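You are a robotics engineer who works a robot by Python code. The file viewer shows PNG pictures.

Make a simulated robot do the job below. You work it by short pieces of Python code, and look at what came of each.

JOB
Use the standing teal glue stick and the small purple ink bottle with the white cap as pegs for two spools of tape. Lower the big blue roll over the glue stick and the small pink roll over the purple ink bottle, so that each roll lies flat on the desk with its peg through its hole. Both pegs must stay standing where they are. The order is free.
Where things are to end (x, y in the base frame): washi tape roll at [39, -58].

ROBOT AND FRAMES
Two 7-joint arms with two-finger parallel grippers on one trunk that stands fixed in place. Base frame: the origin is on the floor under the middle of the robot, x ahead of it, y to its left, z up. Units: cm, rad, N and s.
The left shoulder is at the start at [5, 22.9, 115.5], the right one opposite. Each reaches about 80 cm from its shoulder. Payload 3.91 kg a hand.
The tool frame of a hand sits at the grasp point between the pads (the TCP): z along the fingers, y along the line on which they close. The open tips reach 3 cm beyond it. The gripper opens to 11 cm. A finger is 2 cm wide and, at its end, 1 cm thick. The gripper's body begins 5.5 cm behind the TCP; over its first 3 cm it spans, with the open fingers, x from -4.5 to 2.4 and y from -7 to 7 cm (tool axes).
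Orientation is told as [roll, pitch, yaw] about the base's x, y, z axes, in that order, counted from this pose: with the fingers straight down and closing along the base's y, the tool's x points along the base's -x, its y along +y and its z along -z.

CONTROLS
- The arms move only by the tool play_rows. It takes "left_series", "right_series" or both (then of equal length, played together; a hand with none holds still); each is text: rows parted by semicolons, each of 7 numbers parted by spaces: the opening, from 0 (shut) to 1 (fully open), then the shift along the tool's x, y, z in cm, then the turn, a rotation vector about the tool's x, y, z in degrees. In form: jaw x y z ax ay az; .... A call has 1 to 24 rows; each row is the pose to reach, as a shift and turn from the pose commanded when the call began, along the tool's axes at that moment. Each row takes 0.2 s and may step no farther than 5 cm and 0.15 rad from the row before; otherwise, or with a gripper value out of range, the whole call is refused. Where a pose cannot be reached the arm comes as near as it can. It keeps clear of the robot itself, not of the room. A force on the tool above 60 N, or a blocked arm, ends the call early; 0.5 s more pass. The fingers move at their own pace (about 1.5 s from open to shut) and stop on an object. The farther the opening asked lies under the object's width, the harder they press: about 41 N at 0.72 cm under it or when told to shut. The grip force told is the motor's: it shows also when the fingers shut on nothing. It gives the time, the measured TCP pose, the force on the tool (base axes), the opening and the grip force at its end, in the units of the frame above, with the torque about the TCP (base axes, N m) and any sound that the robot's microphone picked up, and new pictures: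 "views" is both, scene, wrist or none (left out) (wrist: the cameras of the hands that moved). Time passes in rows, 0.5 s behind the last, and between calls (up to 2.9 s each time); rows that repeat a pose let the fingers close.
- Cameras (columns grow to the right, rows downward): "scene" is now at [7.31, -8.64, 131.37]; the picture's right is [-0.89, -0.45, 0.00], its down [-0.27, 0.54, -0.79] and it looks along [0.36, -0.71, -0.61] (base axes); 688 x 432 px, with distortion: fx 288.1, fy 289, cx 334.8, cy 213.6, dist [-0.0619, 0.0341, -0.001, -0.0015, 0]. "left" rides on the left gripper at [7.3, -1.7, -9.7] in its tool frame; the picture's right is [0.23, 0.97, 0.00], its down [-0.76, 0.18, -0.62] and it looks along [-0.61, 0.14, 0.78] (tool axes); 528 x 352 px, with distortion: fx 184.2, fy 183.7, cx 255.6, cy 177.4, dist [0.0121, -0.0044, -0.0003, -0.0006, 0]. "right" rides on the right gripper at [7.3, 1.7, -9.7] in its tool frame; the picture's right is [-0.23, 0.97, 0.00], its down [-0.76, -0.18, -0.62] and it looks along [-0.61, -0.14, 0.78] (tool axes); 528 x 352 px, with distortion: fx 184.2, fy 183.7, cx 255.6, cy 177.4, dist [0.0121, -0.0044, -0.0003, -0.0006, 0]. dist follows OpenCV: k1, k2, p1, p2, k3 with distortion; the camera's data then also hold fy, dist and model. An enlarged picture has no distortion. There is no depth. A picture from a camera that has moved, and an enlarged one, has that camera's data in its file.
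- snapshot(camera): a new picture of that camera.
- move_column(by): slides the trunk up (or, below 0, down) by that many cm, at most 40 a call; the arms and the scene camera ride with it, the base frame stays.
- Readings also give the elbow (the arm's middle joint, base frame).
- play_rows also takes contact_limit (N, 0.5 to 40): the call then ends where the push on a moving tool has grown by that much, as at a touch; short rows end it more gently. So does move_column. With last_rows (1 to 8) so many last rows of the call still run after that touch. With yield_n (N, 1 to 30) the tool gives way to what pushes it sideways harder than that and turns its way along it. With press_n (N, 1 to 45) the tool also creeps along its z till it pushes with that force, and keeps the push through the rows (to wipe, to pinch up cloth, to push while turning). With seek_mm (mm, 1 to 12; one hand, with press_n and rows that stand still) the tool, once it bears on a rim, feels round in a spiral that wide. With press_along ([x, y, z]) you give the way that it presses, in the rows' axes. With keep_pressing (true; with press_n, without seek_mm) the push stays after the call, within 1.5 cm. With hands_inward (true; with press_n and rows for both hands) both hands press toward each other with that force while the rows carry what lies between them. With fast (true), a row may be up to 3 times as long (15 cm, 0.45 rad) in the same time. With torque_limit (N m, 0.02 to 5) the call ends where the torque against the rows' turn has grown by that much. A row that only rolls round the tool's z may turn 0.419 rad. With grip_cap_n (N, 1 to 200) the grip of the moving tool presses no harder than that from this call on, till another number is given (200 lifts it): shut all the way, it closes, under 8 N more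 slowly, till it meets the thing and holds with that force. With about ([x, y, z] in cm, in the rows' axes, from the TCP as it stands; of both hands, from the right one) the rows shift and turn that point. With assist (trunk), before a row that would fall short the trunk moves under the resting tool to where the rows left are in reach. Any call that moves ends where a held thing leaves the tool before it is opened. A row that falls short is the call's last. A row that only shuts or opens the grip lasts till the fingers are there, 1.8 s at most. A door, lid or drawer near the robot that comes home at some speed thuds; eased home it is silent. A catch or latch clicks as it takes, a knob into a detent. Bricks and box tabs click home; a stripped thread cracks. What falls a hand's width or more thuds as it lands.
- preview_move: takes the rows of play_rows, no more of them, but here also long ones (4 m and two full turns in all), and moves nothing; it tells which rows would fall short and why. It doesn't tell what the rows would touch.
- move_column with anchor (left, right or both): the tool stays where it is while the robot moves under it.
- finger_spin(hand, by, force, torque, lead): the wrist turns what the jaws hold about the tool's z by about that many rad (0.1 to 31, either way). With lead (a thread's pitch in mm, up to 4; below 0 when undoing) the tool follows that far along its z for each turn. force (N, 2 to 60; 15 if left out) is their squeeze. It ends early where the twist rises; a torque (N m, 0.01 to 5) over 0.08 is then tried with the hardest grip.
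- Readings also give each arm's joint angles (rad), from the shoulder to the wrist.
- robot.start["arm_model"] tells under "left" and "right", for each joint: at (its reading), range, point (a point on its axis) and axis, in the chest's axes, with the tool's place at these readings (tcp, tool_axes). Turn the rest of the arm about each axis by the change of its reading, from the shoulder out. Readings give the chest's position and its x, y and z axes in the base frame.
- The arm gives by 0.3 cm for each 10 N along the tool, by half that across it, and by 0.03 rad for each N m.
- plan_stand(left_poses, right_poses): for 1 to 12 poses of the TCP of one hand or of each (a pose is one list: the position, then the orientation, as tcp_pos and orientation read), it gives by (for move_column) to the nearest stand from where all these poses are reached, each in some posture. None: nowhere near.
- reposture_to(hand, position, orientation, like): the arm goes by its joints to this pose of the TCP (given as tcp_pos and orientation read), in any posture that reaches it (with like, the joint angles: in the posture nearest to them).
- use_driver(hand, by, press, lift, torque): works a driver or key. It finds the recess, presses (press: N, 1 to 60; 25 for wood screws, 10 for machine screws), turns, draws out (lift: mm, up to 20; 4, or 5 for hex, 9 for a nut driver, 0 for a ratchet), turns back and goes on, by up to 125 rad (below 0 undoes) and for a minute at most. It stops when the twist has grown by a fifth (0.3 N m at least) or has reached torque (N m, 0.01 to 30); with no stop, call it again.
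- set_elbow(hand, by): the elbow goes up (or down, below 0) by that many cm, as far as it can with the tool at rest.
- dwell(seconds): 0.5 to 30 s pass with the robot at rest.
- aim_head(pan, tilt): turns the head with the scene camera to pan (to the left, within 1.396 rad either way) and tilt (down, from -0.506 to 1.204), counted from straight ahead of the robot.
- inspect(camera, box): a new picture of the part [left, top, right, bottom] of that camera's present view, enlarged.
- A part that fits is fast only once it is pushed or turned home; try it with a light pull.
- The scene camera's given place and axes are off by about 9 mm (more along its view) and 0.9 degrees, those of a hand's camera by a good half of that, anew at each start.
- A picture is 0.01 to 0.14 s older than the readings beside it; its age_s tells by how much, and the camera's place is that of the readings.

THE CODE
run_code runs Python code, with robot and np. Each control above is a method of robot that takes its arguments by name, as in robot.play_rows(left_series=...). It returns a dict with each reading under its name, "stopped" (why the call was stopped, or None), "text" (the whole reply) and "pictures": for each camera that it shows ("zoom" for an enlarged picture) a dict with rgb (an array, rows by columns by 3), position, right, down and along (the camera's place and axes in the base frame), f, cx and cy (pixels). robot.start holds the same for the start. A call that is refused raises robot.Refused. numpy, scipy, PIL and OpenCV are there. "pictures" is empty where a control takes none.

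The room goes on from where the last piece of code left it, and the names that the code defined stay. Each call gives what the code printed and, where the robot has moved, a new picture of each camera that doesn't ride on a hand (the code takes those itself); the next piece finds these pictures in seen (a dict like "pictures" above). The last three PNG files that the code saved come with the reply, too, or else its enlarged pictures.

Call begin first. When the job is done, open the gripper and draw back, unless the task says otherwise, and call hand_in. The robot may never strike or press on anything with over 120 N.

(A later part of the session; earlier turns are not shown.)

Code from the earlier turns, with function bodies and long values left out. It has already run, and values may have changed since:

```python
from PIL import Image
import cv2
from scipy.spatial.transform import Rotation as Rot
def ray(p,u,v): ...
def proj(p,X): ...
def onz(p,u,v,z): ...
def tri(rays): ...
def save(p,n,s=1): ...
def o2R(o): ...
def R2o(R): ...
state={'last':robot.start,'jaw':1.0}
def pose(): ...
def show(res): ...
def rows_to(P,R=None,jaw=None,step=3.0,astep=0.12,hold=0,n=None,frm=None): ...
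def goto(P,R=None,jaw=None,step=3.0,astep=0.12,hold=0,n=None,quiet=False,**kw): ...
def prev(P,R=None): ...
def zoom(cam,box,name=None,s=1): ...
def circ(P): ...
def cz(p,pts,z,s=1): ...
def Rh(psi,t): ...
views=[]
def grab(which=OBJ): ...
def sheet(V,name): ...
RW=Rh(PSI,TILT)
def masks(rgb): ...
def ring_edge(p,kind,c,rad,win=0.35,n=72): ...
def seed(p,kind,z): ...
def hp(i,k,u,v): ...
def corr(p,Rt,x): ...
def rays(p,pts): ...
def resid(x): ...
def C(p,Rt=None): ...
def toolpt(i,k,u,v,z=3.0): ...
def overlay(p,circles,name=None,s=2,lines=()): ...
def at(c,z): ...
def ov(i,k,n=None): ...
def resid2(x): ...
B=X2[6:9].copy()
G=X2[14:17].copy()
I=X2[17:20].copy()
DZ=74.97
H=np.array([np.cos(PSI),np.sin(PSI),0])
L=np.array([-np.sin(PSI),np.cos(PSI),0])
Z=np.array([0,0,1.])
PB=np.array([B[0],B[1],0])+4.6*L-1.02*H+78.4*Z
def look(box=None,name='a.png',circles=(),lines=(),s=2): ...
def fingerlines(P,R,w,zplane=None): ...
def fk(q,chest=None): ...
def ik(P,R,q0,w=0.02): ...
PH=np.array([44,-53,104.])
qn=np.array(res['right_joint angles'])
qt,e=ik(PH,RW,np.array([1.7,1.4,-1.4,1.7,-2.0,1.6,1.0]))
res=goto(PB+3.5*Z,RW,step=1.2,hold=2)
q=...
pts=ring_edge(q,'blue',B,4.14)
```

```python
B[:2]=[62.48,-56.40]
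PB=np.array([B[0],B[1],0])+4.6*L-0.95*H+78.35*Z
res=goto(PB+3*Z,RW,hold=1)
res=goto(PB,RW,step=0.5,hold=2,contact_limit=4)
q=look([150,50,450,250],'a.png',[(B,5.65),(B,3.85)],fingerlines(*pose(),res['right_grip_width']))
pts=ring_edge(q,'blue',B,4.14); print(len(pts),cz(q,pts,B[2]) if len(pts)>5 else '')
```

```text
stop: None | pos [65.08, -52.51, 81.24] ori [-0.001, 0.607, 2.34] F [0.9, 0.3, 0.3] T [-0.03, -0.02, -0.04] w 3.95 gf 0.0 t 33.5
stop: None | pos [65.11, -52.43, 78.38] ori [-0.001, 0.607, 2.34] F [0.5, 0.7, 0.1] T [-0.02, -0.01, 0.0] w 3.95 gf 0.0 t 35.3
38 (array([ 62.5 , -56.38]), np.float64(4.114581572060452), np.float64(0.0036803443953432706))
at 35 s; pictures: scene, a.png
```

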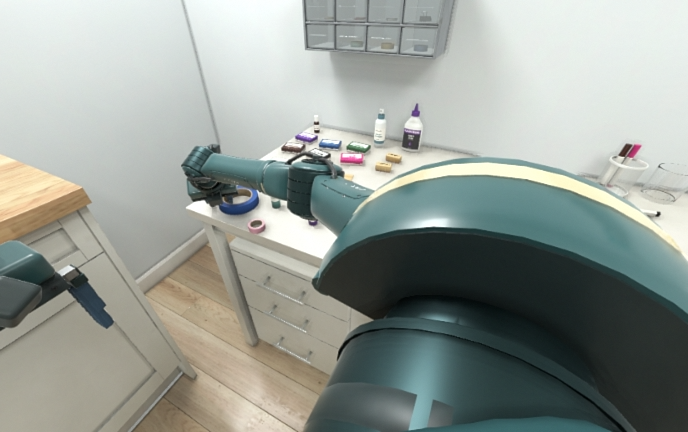

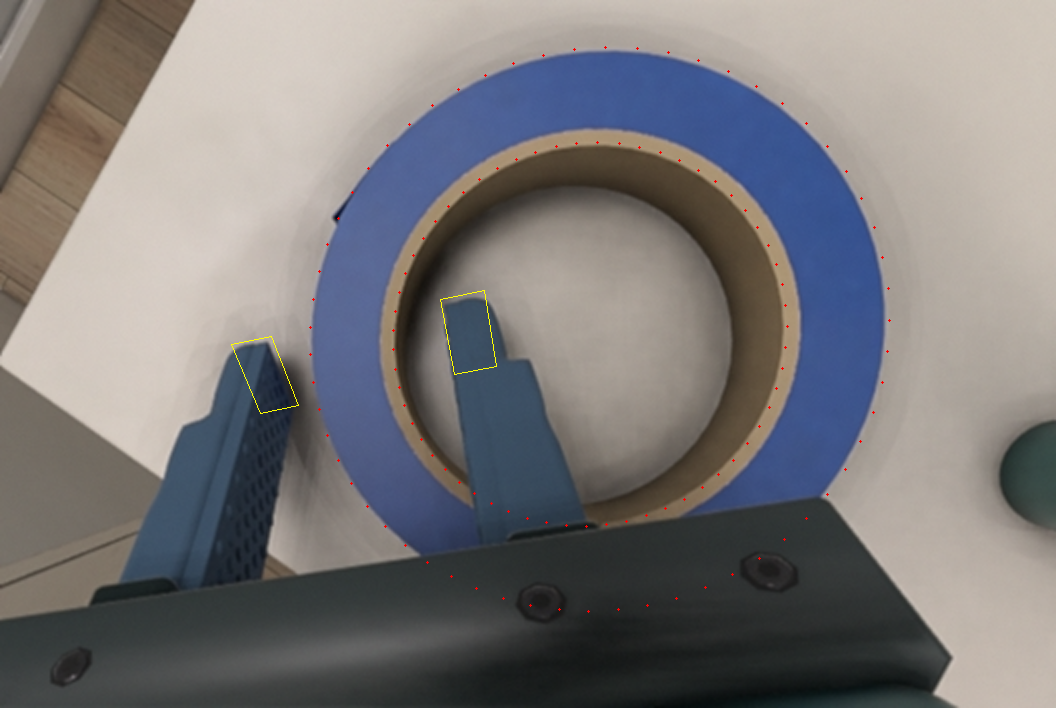

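```python
res=goto(PB,RW,jaw=0.0,hold=6,grip_cap_n=30)
q=look([150,50,450,250],'a.png',[(B,5.65),(B,3.85)],fingerlines(*pose(),res['right_grip_width']))
pts=ring_edge(q,'blue',B,4.14,0.5); print(len(pts),cz(q,pts,B[2]) if len(pts)>5 else '')
```

```text
stop: None | pos [65.11, -52.43, 78.42] ori [0.001, 0.607, 2.34] F [-0.8, 1.0, -0.6] T [0.04, 0.0, -0.02] w 1.94 gf 24.2 t 37.7
44 (array([ 62.54, -56.21]), np.float64(4.118140819761385), np.float64(0.004252713586369256))
at 38 s; pictures: scene, a.png
```

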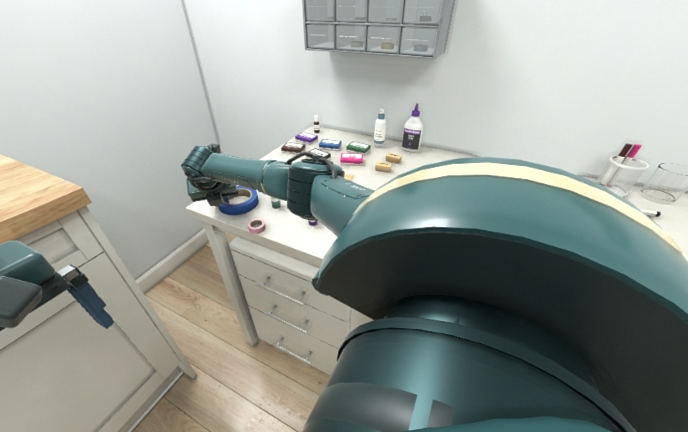

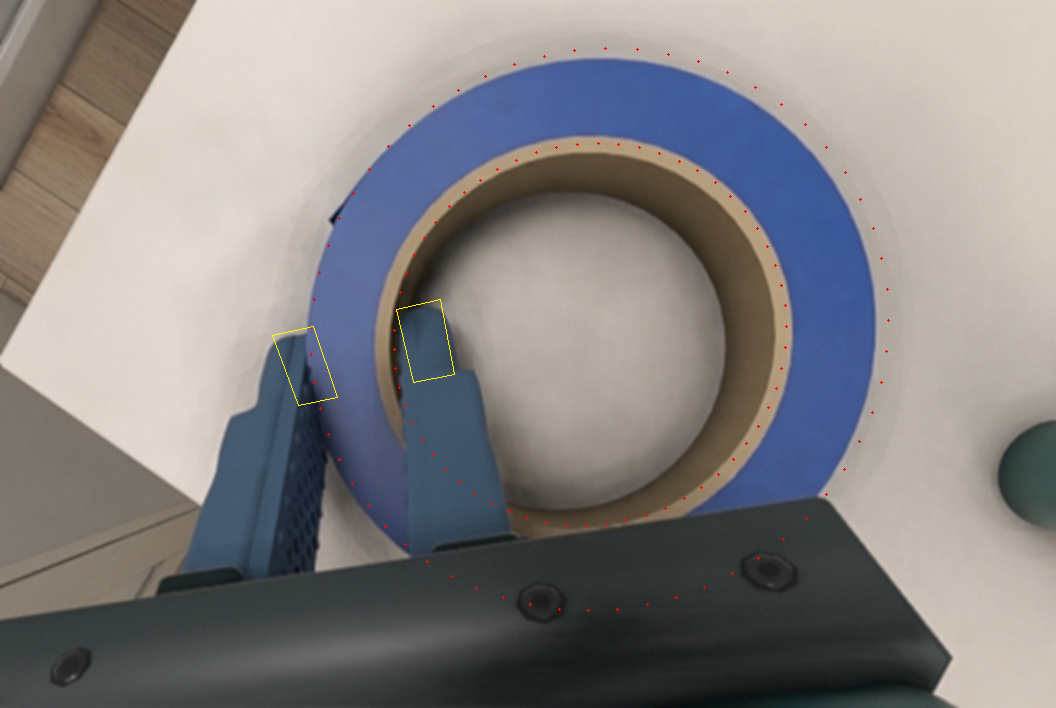

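```python
offB=np.array([62.54,-56.21,77.4])-pose()[0]; print(offB)
res=goto(PB+3*Z,RW,step=0.6,hold=2)
Bn=pose()[0]+offB
q=look([150,50,450,250],'a.png',[(Bn,5.62),(Bn,3.83),(Bn-2.4*Z,3.83)])
pts=ring_edge(q,'blue',Bn,4.14,0.5); print(len(pts),cz(q,pts,Bn[2]) if len(pts)>5 else '',Bn)
S=zoom('scene',[160,150,330,257],'b.png',1.5)
```

```text
[-2.57 -3.78 -1.02]
stop: None | pos [65.08, -52.43, 81.33] ori [-0.001, 0.607, 2.34] F [0.3, 0.5, -0.5] T [0.03, 0.0, 0.0] w 1.94 gf 24.3 t 39.2
40 (array([ 62.49, -56.26]), np.float64(4.156458734228194), np.float64(0.005110091528744377)) [ 62.51 -56.21  80.31]
at 39 s; pictures: scene, a.png, b.png
```

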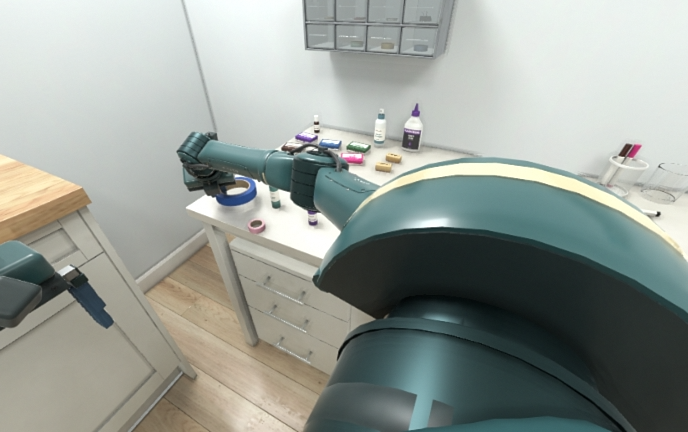

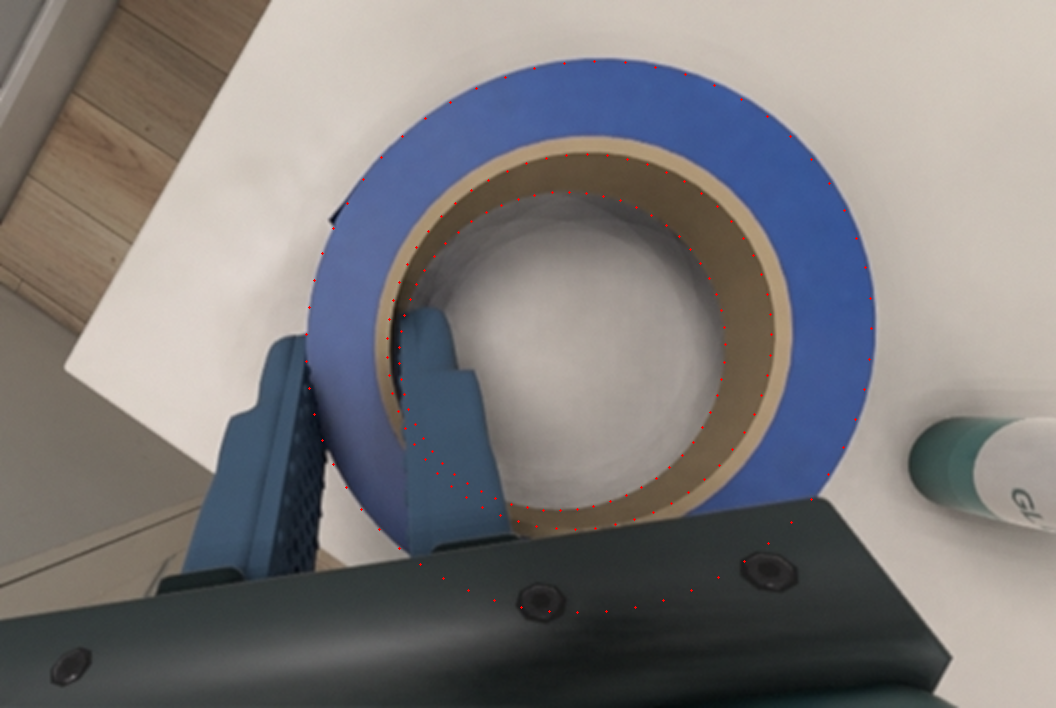

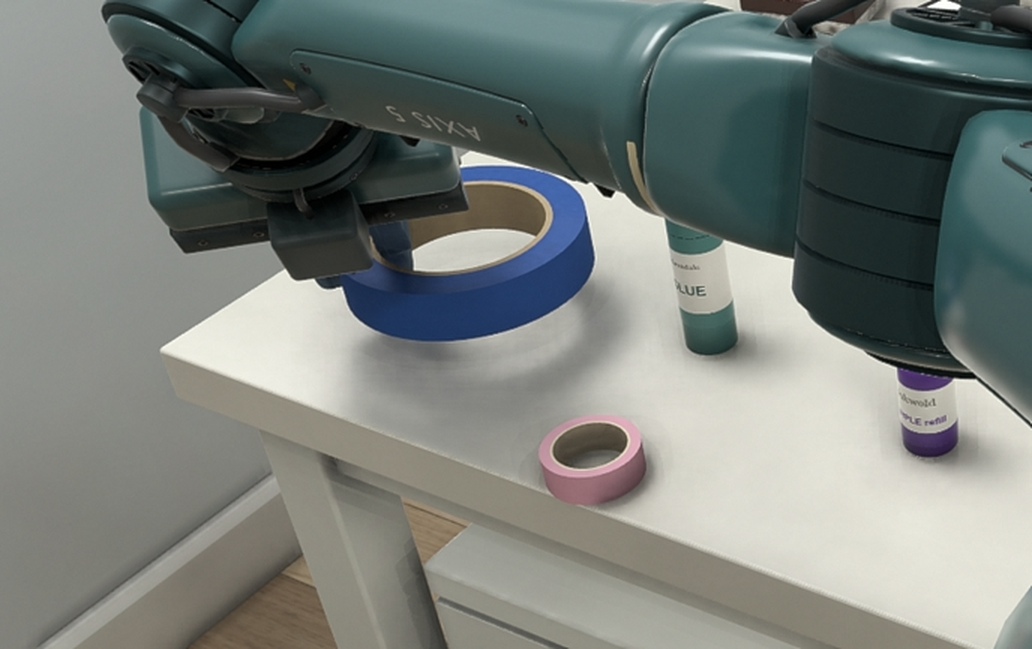

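```python
PG=np.array([G[0],G[1],77.4])+0.6*L-0.6*H-offB; print(PG)
res=goto(PB+12*Z,RW,step=1.2,hold=1)
prev(PG+12*Z,RW)
res=goto(PG+12*Z,RW,step=1.2,hold=2); print(res['right_joint angles'],res['right_elbow'])
prev(PG,RW)
Bn=pose()[0]+offB
q=look([150,50,450,250],'a.png',[(Bn,3.83),(Bn-2.4*Z,3.83),(G,1.18,(255,255,0)),(at(G,DZ),1.18,(255,255,0))])
S=zoom('scene',[180,130,350,237],'b.png',1.5)
```

```text
[ 54.67 -55.36  78.42]
stop: None | pos [65.17, -52.5, 90.3] ori [-0.001, 0.607, 2.338] F [0.1, 0.5, -1.3] T [0.08, -0.04, 0.0] w 1.93 gf 24.5 t 41.2
every row is in reach
stop: stopped in row 4 (right hand): the held thing left the tool; the commanded pose is now the measured one | pos [62.63, -53.09, 90.38] ori [-0.001, 0.614, 2.338] F [-0.5, -0.3, -0.1] T [-0.03, 0.01, 0.0] w 0.0 gf 1.8 t 42.4
[1.265, 0.89, -1.028, 1.056, -2.365, 1.342, 0.904] [25.16, -45.83, 101.76]
every row is in reach
at 43 s; pictures: scene, a.png, b.png
```

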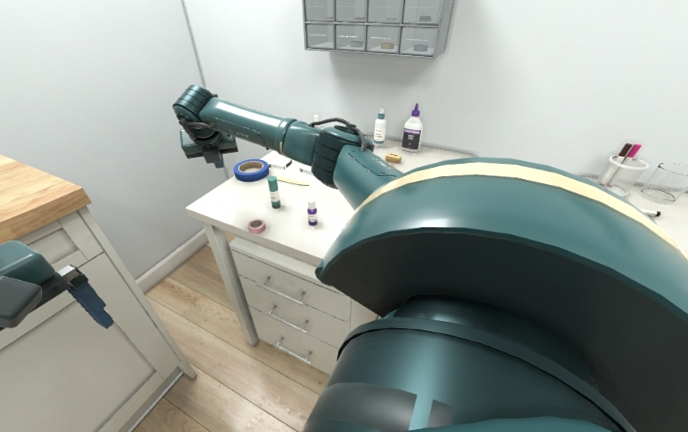

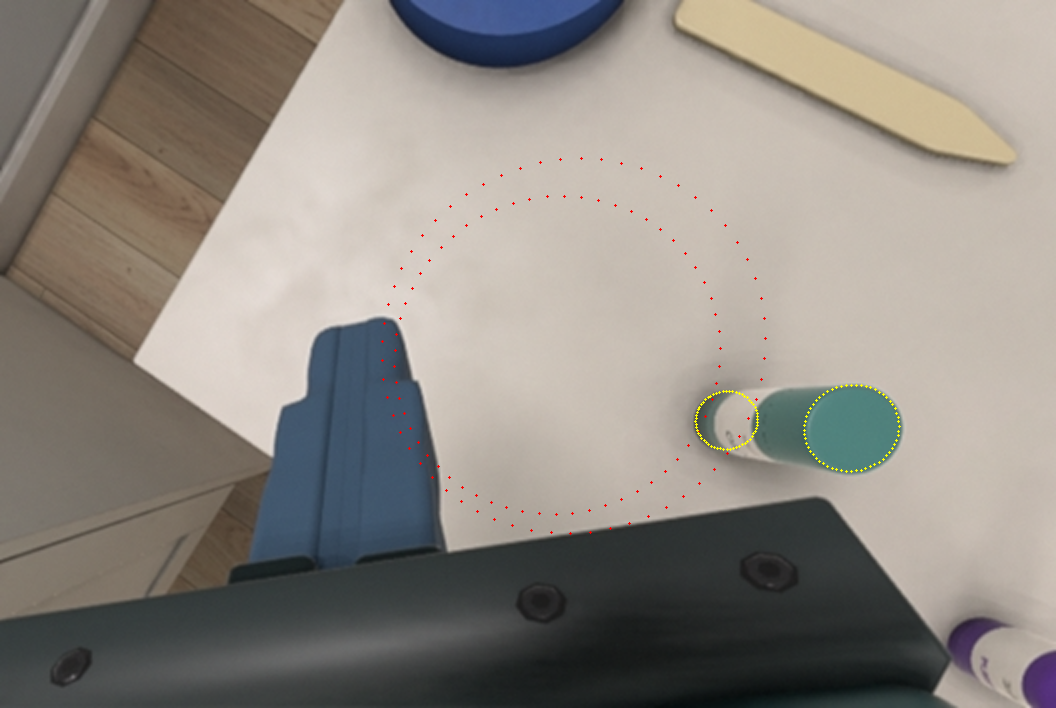

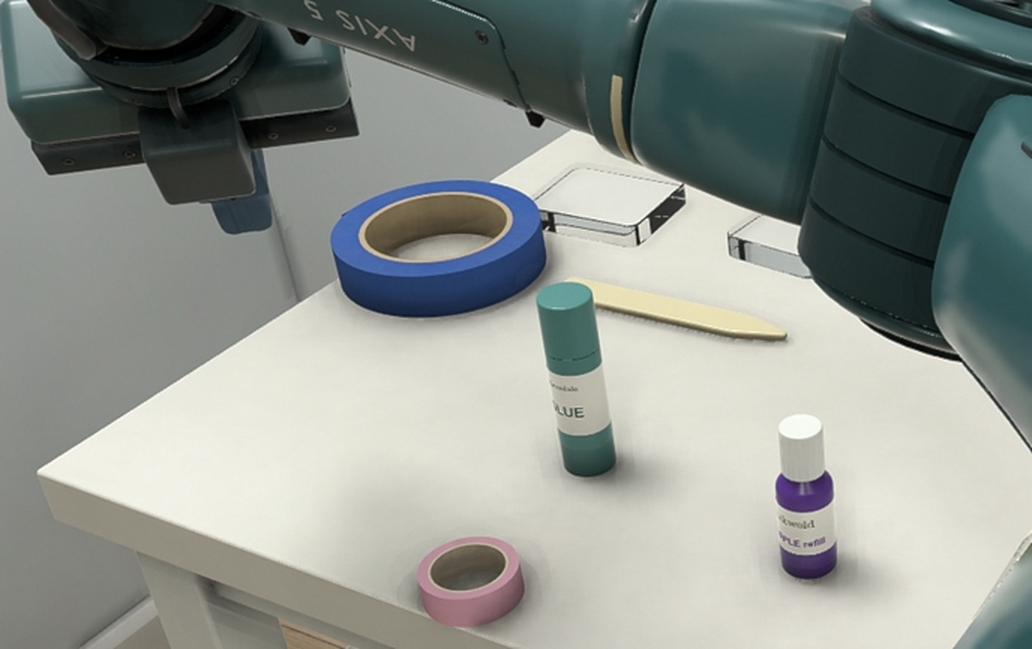

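```python
print(res['text'])
q=look(None,'a.png')
q2=look([220,0,400,120],'b.png')
c=seed(q2,'blue',77.4); print(c)
P=[onz(q2,u,v,77.4) for u,v in [(264,177)]]; print(P)
r_,g_,b_=masks(q['rgb']); m=((b_-r_)>70)&(b_>140); m[100:]=0; m[:,380:]=0; ys,xs=np.nonzero(m)
PP=np.array([onz(q,u,v,77.4) for u,v in zip(xs,ys)]); print(circ(PP))
```

```text
clock: 42.4
left_tcp_pos: [41.05, -7.31, 94.2]
left_orientation: [-0.002, 0.0, 0.0]
left_contact_force: [0.3, 0.3, 0.2]
left_torque: [0.0, -0.01, -0.01]
left_grip_width: 11.03
left_grasp_force: 0.0
left_joint angles: [1.756, 0.042, -1.59, 1.497, -1.386, 1.573, -1.688]
left_elbow: [35.65, 22.08, 112.47]
right_tcp_pos: [62.63, -53.09, 90.38]
right_orientation: [-0.001, 0.614, 2.338]
right_contact_force: [-0.5, -0.3, -0.1]
right_torque: [-0.03, 0.01, 0.0]
right_grip_width: 0.0
right_grasp_force: 1.8
right_joint angles: [1.265, 0.89, -1.028, 1.056, -2.365, 1.342, 0.904]
right_elbow: [25.16, -45.83, 101.76]
right joints allow a turn about the tool's z of: [2.269, -4.014]
trunk travel left (down, up): [-29.0, 21.3]
chest position: [0.05, -0.0, 107.04]
chest axes: [[1.0, -0.0001, -0.0001], [0.0001, 1.0, 0.0], [0.0001, 0.0, 1.0]]
head pan, tilt: [-1.101, 0.653]
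stopped in row 4 (right hand): the held thing left the tool; the commanded pose is now the measured one
[ 70.45 -71.71  77.4 ]
[array([ 65.77, -68.01,  77.4 ])]
(array([ 70.51, -71.72]), np.float64(4.854117316330776), np.float64(0.3353074344970387))
at 43 s; pictures: a.png, b.png
```

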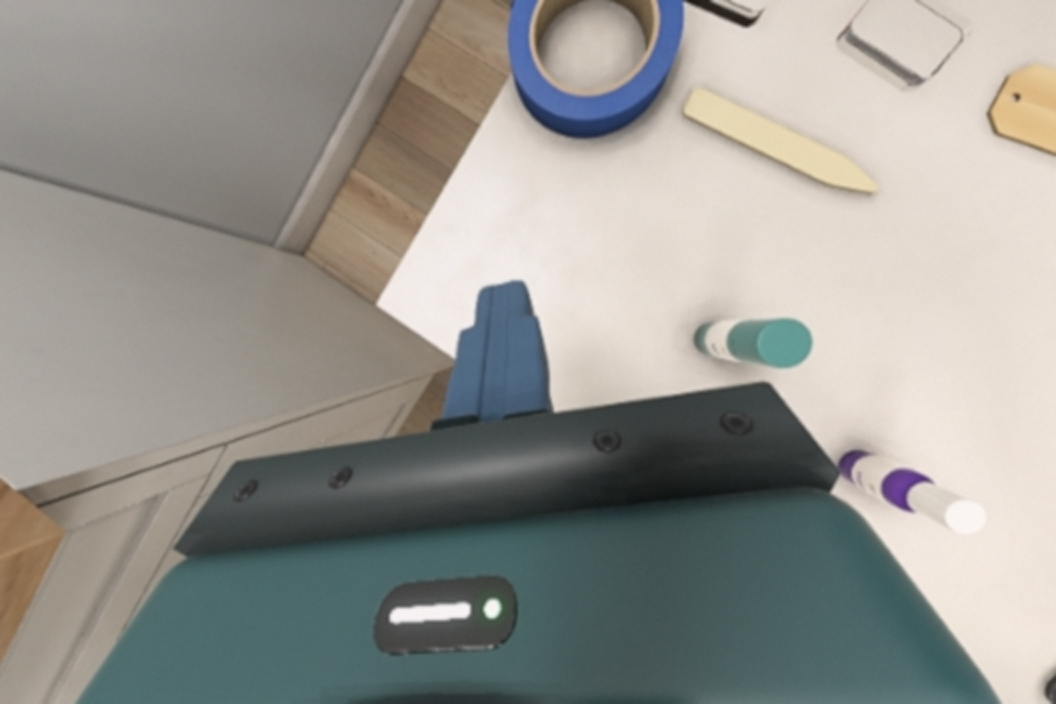

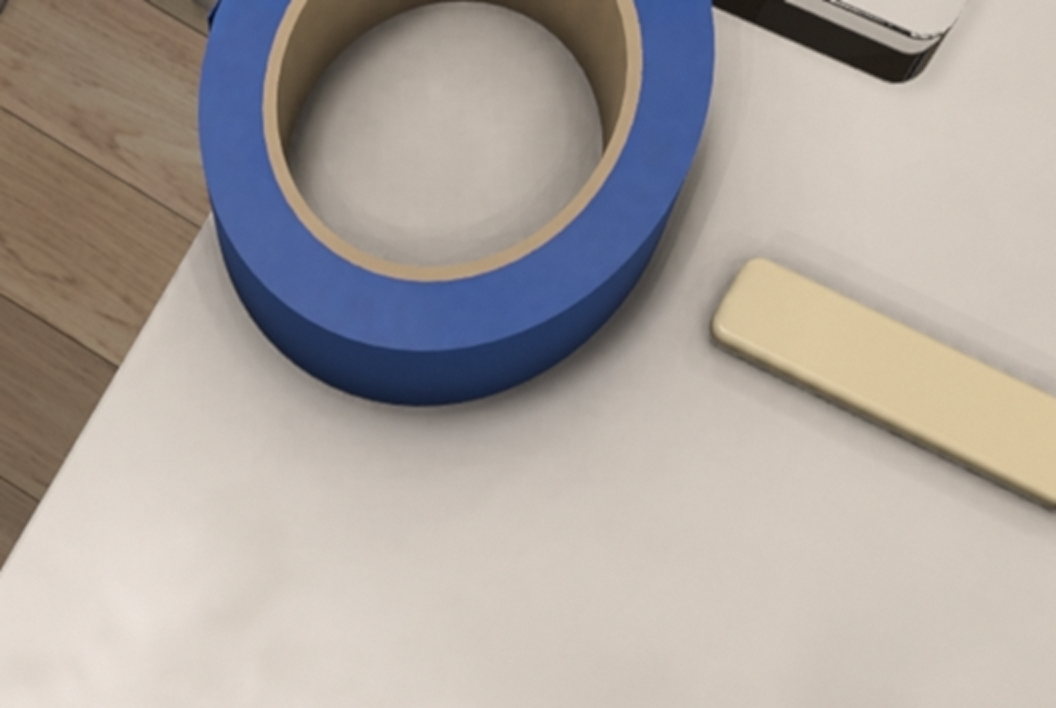

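```python
SH=np.array([5.05,-22.9])
for q4 in (0.035,0.1,0.2,0.3,0.4,0.5):
    qq=np.array(res['right_joint angles']); qq[3]=q4; f=fk(qq); print(q4,np.linalg.norm(f[2][5]-f[2][1]).round(2),np.linalg.norm(f[0]-f[2][5]).round(2))
q=C(robot.snapshot(camera='right')['pictures']['right'])
def rl(P,c=np.array([70.5,-71.7])):
    u=(c-SH)/np.linalg.norm(c-SH); d=np.array(P[:2])-SH; return round(d@u,2),round(d@[-u[1],u[0]],2)
print('now: folder',onz(q,345,51,75.4),onz(q,438,95,75.4),'block corner',onz(q,376,13,75),'small block',onz(q,451,19,76),'edge',onz(q,188,151,75),onz(q,256,37,75))
p4=C(views[4]['full'],views[4]['pose'][1])
print('before: folder',onz(p4,265,54,75.4),onz(p4,330,86,75.4),'block corner',onz(p4,287,25,75),'small block',onz(p4,337,28,76))
print('roll',rl([70.5,-71.7]),'glue',rl(G),'bottle',rl(I))
# wrist size from the scene camera
S=zoom('scene',[150,70,330,183],None)
f=fk(np.array(res['right_joint angles'])); W=f[2][5]; print('wrist',W,'elbow',f[2][3])
im=cv2.resize(S['rgb'],None,fx=1.6,fy=1.6,interpolation=cv2.INTER_CUBIC)
for Pw in [W,W+(f[2][3]-W)*0.25,W+(f[2][3]-W)*0.5,f[2][6]]:
    uv=proj(S,Pw)[0]*1.6; d=(Pw-S['position'])@S['along']
    for rad in (3,5): cv2.circle(im,tuple(uv.round().astype(int)),int(rad*S['f']*1.6/d),(255,0,0),1)
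Image.fromarray(im).save('a.png')
save(views[4]['full'],'b.png',2)
```

```text
0.035 61.06 19.0
0.1 61.13 19.0
0.2 61.1 19.0
0.3 60.92 19.0
0.4 60.58 19.0
0.5 60.1 19.0
now: folder [ 62.75 -72.25  75.4 ] [ 49.52 -73.18  75.4 ] block corner [ 62.12 -78.31  75.  ] small block [ 54.01 -80.81  76.  ] edge [ 75.13 -48.2   75.  ] [ 74.86 -68.21  75.  ]
before: folder [ 62.75 -72.4   75.4 ] [ 49.55 -73.49  75.4 ] block corner [ 62.16 -78.61  75.  ] small block [ 54.05 -81.52  76.  ]
roll (np.float64(81.64), np.float64(0.0)) glue (np.float64(59.88), np.float64(-1.61)) bottle (np.float64(48.16), np.float64(-7.73))
wrist [ 55.   -45.2  105.97] elbow [ 25.24 -45.91 101.75]
at 43 s; pictures: a.png, b.png
```

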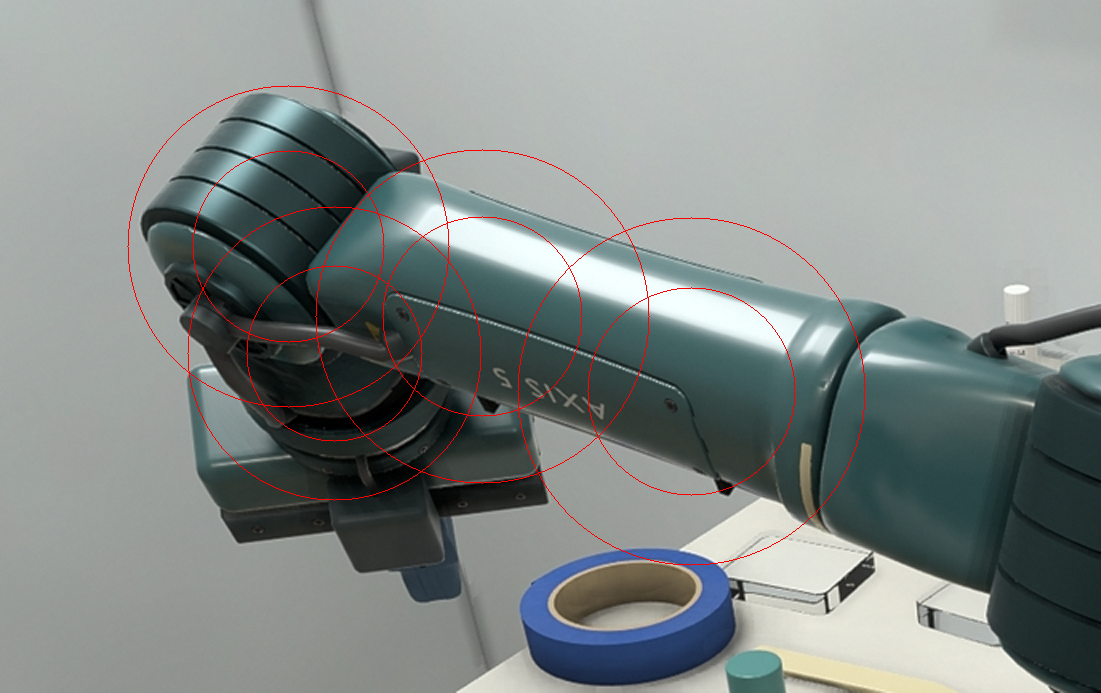

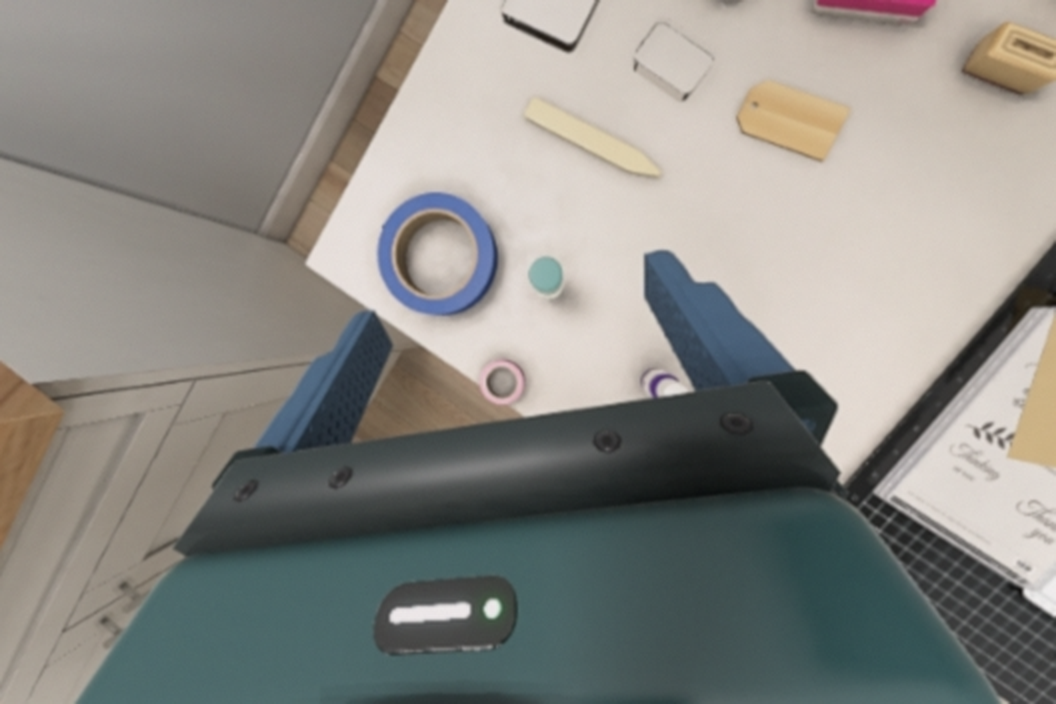

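```python
def lpose():
    l=state['last']; return np.array(l['left_tcp_pos'],float), o2R(l['left_orientation'])
def lrows(P,R):
    return rows_to(P,R,1.0,3.0,0.12,1,None,frm=lpose())[0]
for psi in (-1.35,):
  for t in (0.8,):
    RL=Rh(psi,t)@np.diag([-1,-1,1.])
    for PL in ([50,-16,94],[55,-14,94]):
        print(PL,robot.preview_move(left_series='; '.join(lrows(PL,RL)))['text'])
```

```text
[50, -16, 94] left hand would fall short: row 13, 14 (row 13: joint 7 at its end (1 is at the shoulder); short by 1.3 cm and 0.157 rad; another posture of the arm reaches the last pose; with assist the robot looks for a place from which the rows are in reach)
[55, -14, 94] left hand would fall short: row 11, 12, 13, 14 (row 11: joint 7 at its end (1 is at the shoulder); short by 0.4 cm and 0.052 rad; another posture of the arm reaches the last pose; with assist the robot looks for a place from which the rows are in reach)
at 43 s; pictures: scene
```

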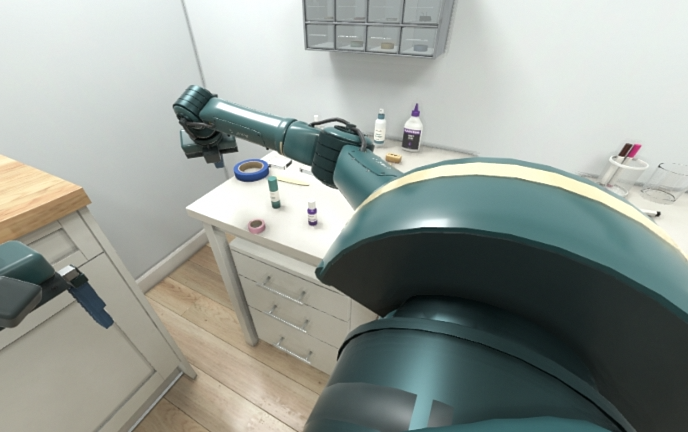

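```python
RL=Rh(-1.05,0.8)@np.diag([-1,-1,1.]); PL=[53,-16,94]
t=robot.preview_move(left_series='; '.join(lrows(PL,RL)))['text']; print(t)
if 'every row' in t:
    res=robot.play_rows(left_series='; '.join(lrows(PL,RL)),views='wrist'); state['last']=res
    print(res['stopped'],res['left_tcp_pos'],res['left_joint angles'],res['left_elbow']); show(res)
    save(res['pictures']['left'],'a.png',2)
```

```text
every row is in reach
None [53.0, -16.11, 94.08] [1.581, 0.099, -1.578, 1.398, -1.815, 0.803, -2.787] [35.81, 24.1, 107.47]
stop: None | pos [62.61, -53.11, 90.39] ori [-0.001, 0.614, 2.338] F [0.5, 0.6, 0.4] T [0.0, 0.0, 0.0] w 0.0 gf 2.3 t 45.3
at 45 s; pictures: scene, a.png
```

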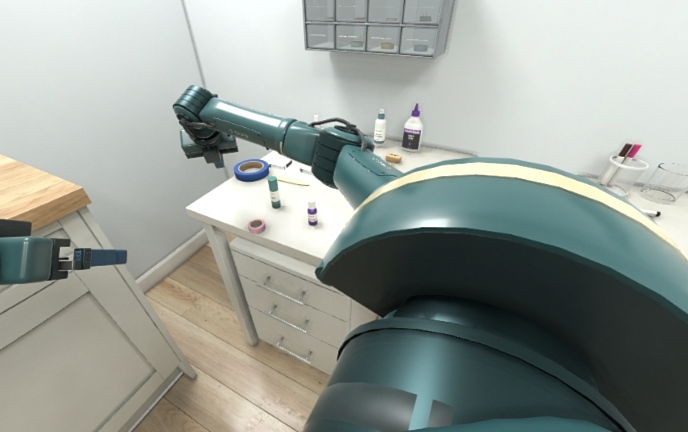

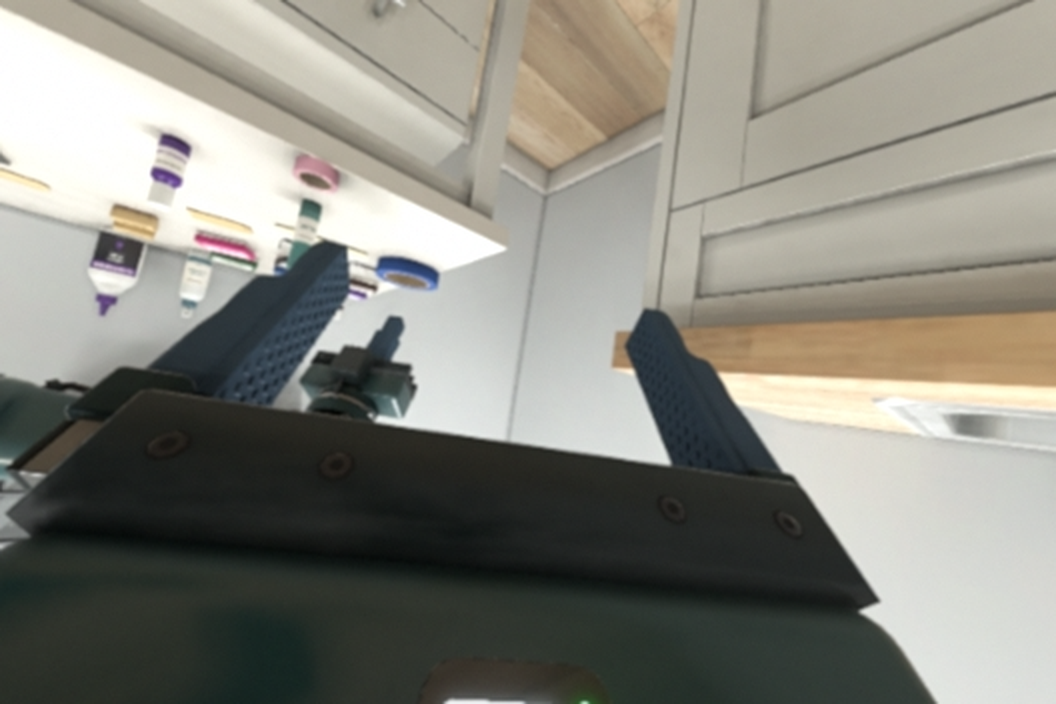

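```python
RL=Rh(-1.05,1.0)@np.diag([-1,-1,1.]); PL=[53,-16,96]
rows=rows_to(PL,RL,0.02,1.0,0.05,4,None,frm=lpose())[0]
res=robot.play_rows(left_series='; '.join(rows)); state['last']=res; print(res['stopped'],res['left_tcp_pos'],res['left_joint angles'])
def cylpts(c,r,z0,z1):
    a=np.linspace(0,2*np.pi,24,endpoint=False)
    return np.array([[c[0]+r*np.cos(t),c[1]+r*np.sin(t),z] for t in a for z in np.linspace(z0,z1,10)])
PEGS={'glue':cylpts(G,1.2,75,83.9),'ink':cylpts(I,1.2,75,82.2)}
def boxd(Q,lo,hi): return np.linalg.norm(np.maximum(0,np.maximum(np.array(lo)-Q,Q-np.array(hi))),axis=1).min()
def clear(P,R,elbow=None,w=0.0):
    out={}
    for k,pts in PEGS.items():
        Q=(pts-P)@R; W=P-19*R[:,2]
        d={'wrist':np.linalg.norm(pts-W,axis=1).min()-4.9,
           'flange':np.hypot(np.maximum(0,np.hypot(Q[:,0],Q[:,1])-4.3),np.maximum(0,np.maximum(-16.5-Q[:,2],Q[:,2]+11))).min(),
           'body':boxd(Q,[-2.6,-7.2,-12],[2.6,7.2,-5.5]),'block':boxd(Q,[-4.5,-2.5,-10.5],[0,2.5,-5.5]),
           'fing':min(boxd(Q,[-1,w/2,-5.5],[1,w/2+1.5,3]),boxd(Q,[-1,-w/2-1.5,-5.5],[1,-w/2,3]))}
        if elbow is not None:
            e=np.array(elbow)-W; t=np.clip((pts-W)@e/(e@e),0,1); d['fore']=np.linalg.norm(pts-W-t[:,None]*e,axis=1).min()-4.5
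        m=min(d,key=d.get); out[k]=(m,round(float(d[m]),1))
    return out
def tcpE(E,R): return np.array(E,float)-R@np.array([-1,0,3.])
ur=(np.array([70.5,-71.7])-SH); ur/=np.linalg.norm(ur)
for psi in (-0.7,-0.8,-0.9,-1.0):
  for t in (52,55,58,61):
    R=Rh(psi,np.radians(t)); s=''
    for rr,zz in ((4.75,77.4),(3.1,76.8)):
        E=np.r_[np.array([70.5,-71.7])-rr*ur,zz]; P=tcpE(E,R); W=P-19*R[:,2]
        s+=' | r %.1f z %.1f %s'%(np.linalg.norm(W[:2]-SH),W[2],clear(P,R,[29,-41,94])['glue'])
    print(psi,t,s)
```

```text
None [52.85, -15.97, 95.81] [1.532, 0.182, -1.55, 1.506, -1.997, 0.639, -2.674]
-0.7 52  | r 60.2 z 91.7 ('flange', 1.7) | r 61.9 z 91.1 ('flange', 2.2)
-0.7 55  | r 59.5 z 90.8 ('flange', 0.9) | r 61.1 z 90.2 ('flange', 1.3)
-0.7 58  | r 58.8 z 89.9 ('flange', 0.1) | r 60.5 z 89.3 ('flange', 0.4)
-0.7 61  | r 58.2 z 88.9 ('flange', 0.0) | r 59.8 z 88.3 ('wrist', -0.2)
-0.8 52  | r 60.4 z 91.7 ('flange', 2.2) | r 62.1 z 91.1 ('flange', 2.8)
-0.8 55  | r 59.7 z 90.8 ('flange', 1.5) | r 61.4 z 90.2 ('flange', 2.0)
-0.8 58  | r 59.1 z 89.9 ('flange', 0.8) | r 60.7 z 89.3 ('flange', 1.2)
-0.8 61  | r 58.4 z 88.9 ('flange', 0.2) | r 60.1 z 88.3 ('flange', 0.5)
-0.9 52  | r 60.9 z 91.7 ('body', 2.5) | r 62.5 z 91.1 ('flange', 3.6)
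-0.9 55  | r 60.2 z 90.8 ('body', 1.8) | r 61.8 z 90.2 ('flange', 3.0)
-0.9 58  | r 59.6 z 89.9 ('body', 1.3) | r 61.2 z 89.3 ('flange', 2.3)
-0.9 61  | r 59.0 z 88.9 ('body', 1.0) | r 60.6 z 88.3 ('flange', 1.8)
-1.0 52  | r 61.5 z 91.7 ('body', 2.0) | r 63.2 z 91.1 ('body', 3.1)
-1.0 55  | r 60.9 z 90.8 ('body', 1.3) | r 62.5 z 90.2 ('body', 2.6)
-1.0 58  | r 60.3 z 89.9 ('body', 0.6) | r 61.9 z 89.3 ('body', 2.3)
-1.0 61  | r 59.7 z 88.9 ('body', 0.5) | r 61.3 z 88.3 ('body', 1.9)
at 47 s; pictures: scene
```

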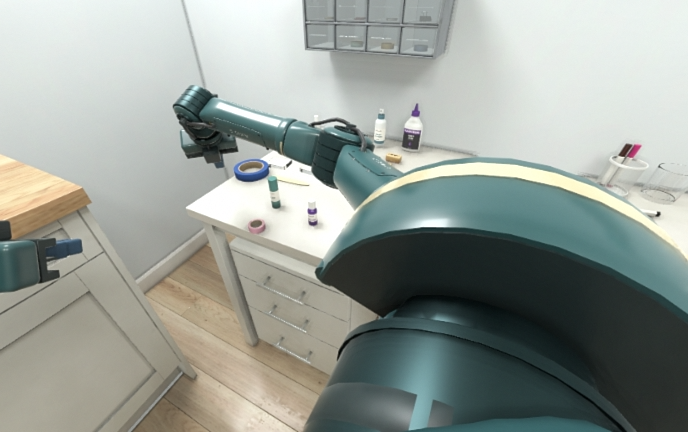

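```python
RD=Rh(-0.8,np.radians(52)); B2=np.array([70.5,-71.7,77.4])
E0=np.r_[B2[:2]-4.75*ur,77.4]; PD=tcpE(E0,RD); print(PD)
res=robot.move_column(by=-11,anchor='right'); state['last']=res; show(res); print(res['right_joint angles'],res['right_elbow'],res['chest position'],res['left_tcp_pos'])
state['cmd']=pose()
prev(PD+7*Z,RD)
for t in np.linspace(0,1,5):
    Rr=RW@Rot.from_rotvec(Rot.from_matrix(RW.T@RD).as_rotvec()*t).as_matrix(); print(clear(pose()[0]*(1-t)+(PD+7*Z)*t,Rr))
```

```text
[ 65.47 -67.61  80.03]
stop: None | pos [62.61, -53.14, 90.42] ori [-0.001, 0.614, 2.338] F [0.5, 0.2, -0.1] T [-0.01, 0.03, 0.03] w 0.0 gf 1.8 t 49.5
[1.489, 0.85, -1.011, 0.99, -2.36, 1.524, 0.784] [26.65, -44.99, 95.84] [0.04, -0.01, 96.26] [52.98, -15.94, 84.87]
every row is in reach
{'glue': ('body', 10.6), 'ink': ('body', 17.9)}
{'glue': ('body', 8.5), 'ink': ('body', 17.3)}
{'glue': ('body', 7.3), 'ink': ('body', 17.3)}
{'glue': ('block', 6.5), 'ink': ('body', 17.1)}
{'glue': ('block', 6.5), 'ink': ('body', 17.3)}
at 50 s; pictures: scene
```

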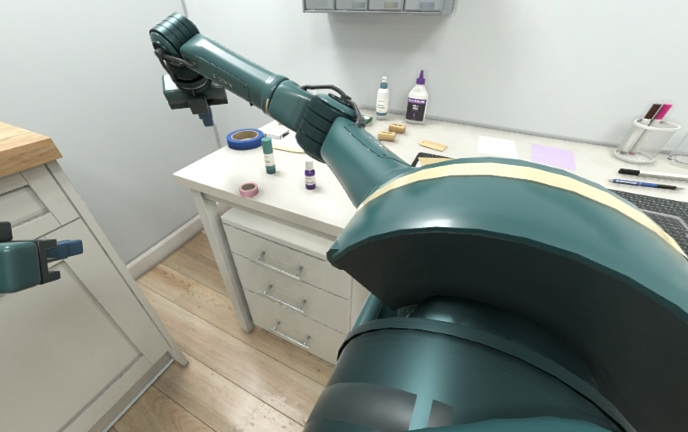

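```python
def lshot(c,rad,name,s=2):
    p=robot.snapshot(camera='left')['pictures']['left']
    d=(np.array(c)-p['position'])@p['along']; u,v=proj(p,c)[0]
    hh=min(170,max(30,rad*184/d)); hw=hh*1.5
    l=np.clip(u-hw,0,528-2*hw); t=np.clip(v-hh,0,352-2*hh)
    z=zoom('left',[l,t,l+2*hw,t+2*hh])
    im=Image.fromarray(z['rgb']); im=im.resize((im.width*s,im.height*s),Image.LANCZOS).rotate(180); im.save(name); return z
res=goto(PD+7*Z,RD,step=1.5,hold=2); print(res['right_joint angles'],res['right_elbow'],res['chest position'])
q=look([140,20,410,200],'a.png',[(B2,5.62),(B2,3.83)])
c=seed(q,'blue',77.4); pts=ring_edge(q,'blue',c,4.14,0.5); print(c,len(pts),cz(q,pts,77.4))
z=lshot([56,-60,86],13,'b.png')
prev(PD,RD)
```

```text
stop: None | pos [65.33, -67.6, 87.08] ori [-0.003, 0.904, 2.338] F [0.6, -0.6, -0.4] T [0.02, -0.01, 0.03] w 0.0 gf 1.8 t 52.2
[1.492, 0.777, -1.021, 0.419, -2.445, 0.887, 0.511] [28.4, -43.52, 95.41] [0.03, -0.01, 96.26]
[ 70.55 -71.9   77.4 ] 57 (array([ 70.49, -71.76]), np.float64(4.150683221099907), np.float64(0.007839666043337043))
every row is in reach
at 52 s; pictures: scene, a.png, b.png
```

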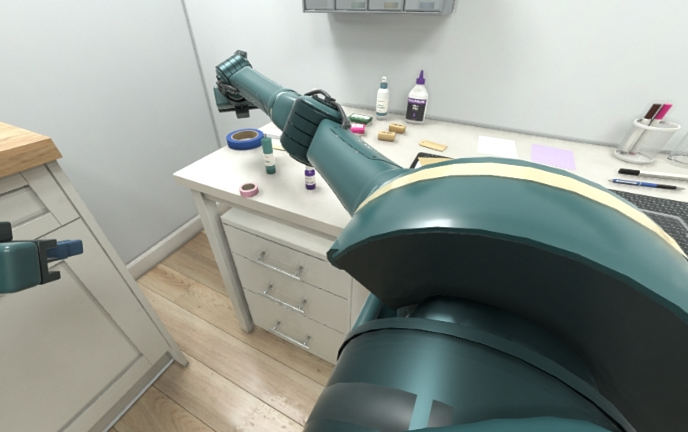

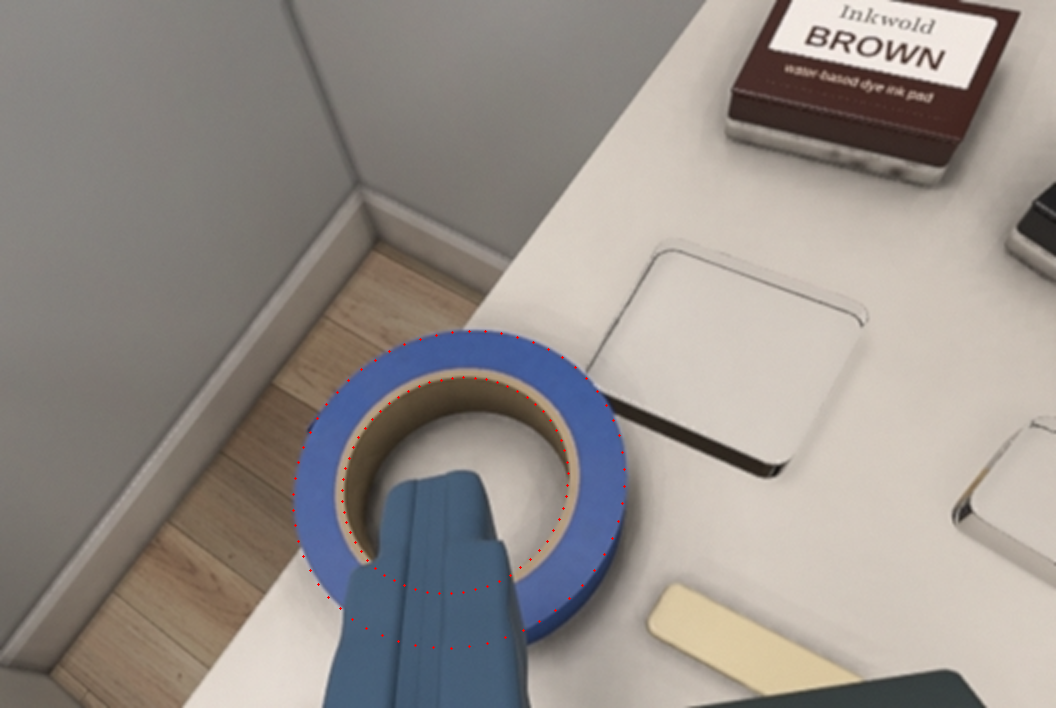

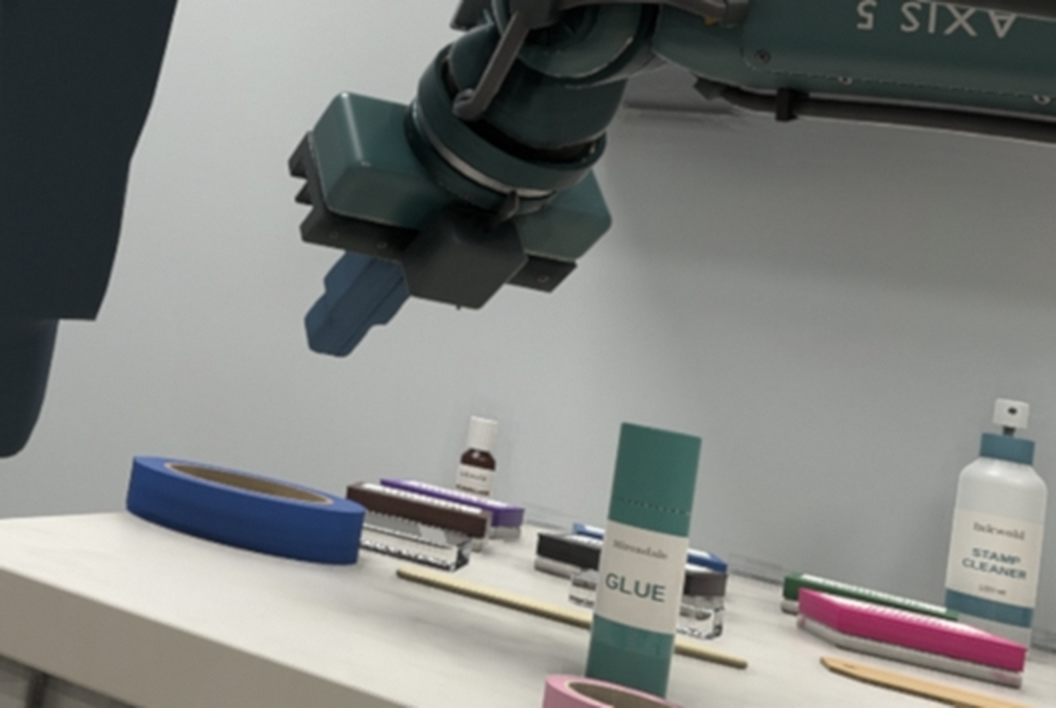

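```python
res=goto(PD+1.5*Z,RD,step=0.7,hold=2,contact_limit=4); print(res['right_joint angles'],res['right_elbow'],res['chest position'],clear(*pose(),res['right_elbow']))
q=look([140,20,410,200],'a.png',[(B2,5.62),(B2,3.83)])
z=lshot([56,-60,84],11,'b.png')
for psi,t in ((-0.8,58),(-0.85,59),(-0.85,60)):
    R=Rh(psi,np.radians(t)); P=tcpE(np.r_[B2[:2]-3.0*ur,76.7],R); print(psi,t,clear(P,R,res['right_elbow'])); prev(P,R)
```

```text
stop: None | pos [65.44, -67.54, 81.43] ori [-0.001, 0.904, 2.338] F [0.1, -0.1, -0.5] T [-0.03, -0.01, -0.03] w 0.0 gf 1.6 t 55.0
[1.386, 0.775, -1.026, 0.414, -2.44, 0.794, 0.571] [28.13, -43.43, 92.94] [0.04, -0.01, 96.26] {'glue': ('block', 3.0), 'ink': ('fore', 8.4)}
-0.8 58 {'glue': ('flange', 1.2), 'ink': ('fore', 6.6)}
every row is in reach
-0.85 59 {'glue': ('flange', 1.5), 'ink': ('fore', 6.8)}
every row is in reach
-0.85 60 {'glue': ('flange', 1.3), 'ink': ('fore', 6.7)}
every row is in reach
at 55 s; pictures: scene, a.png, b.png
```

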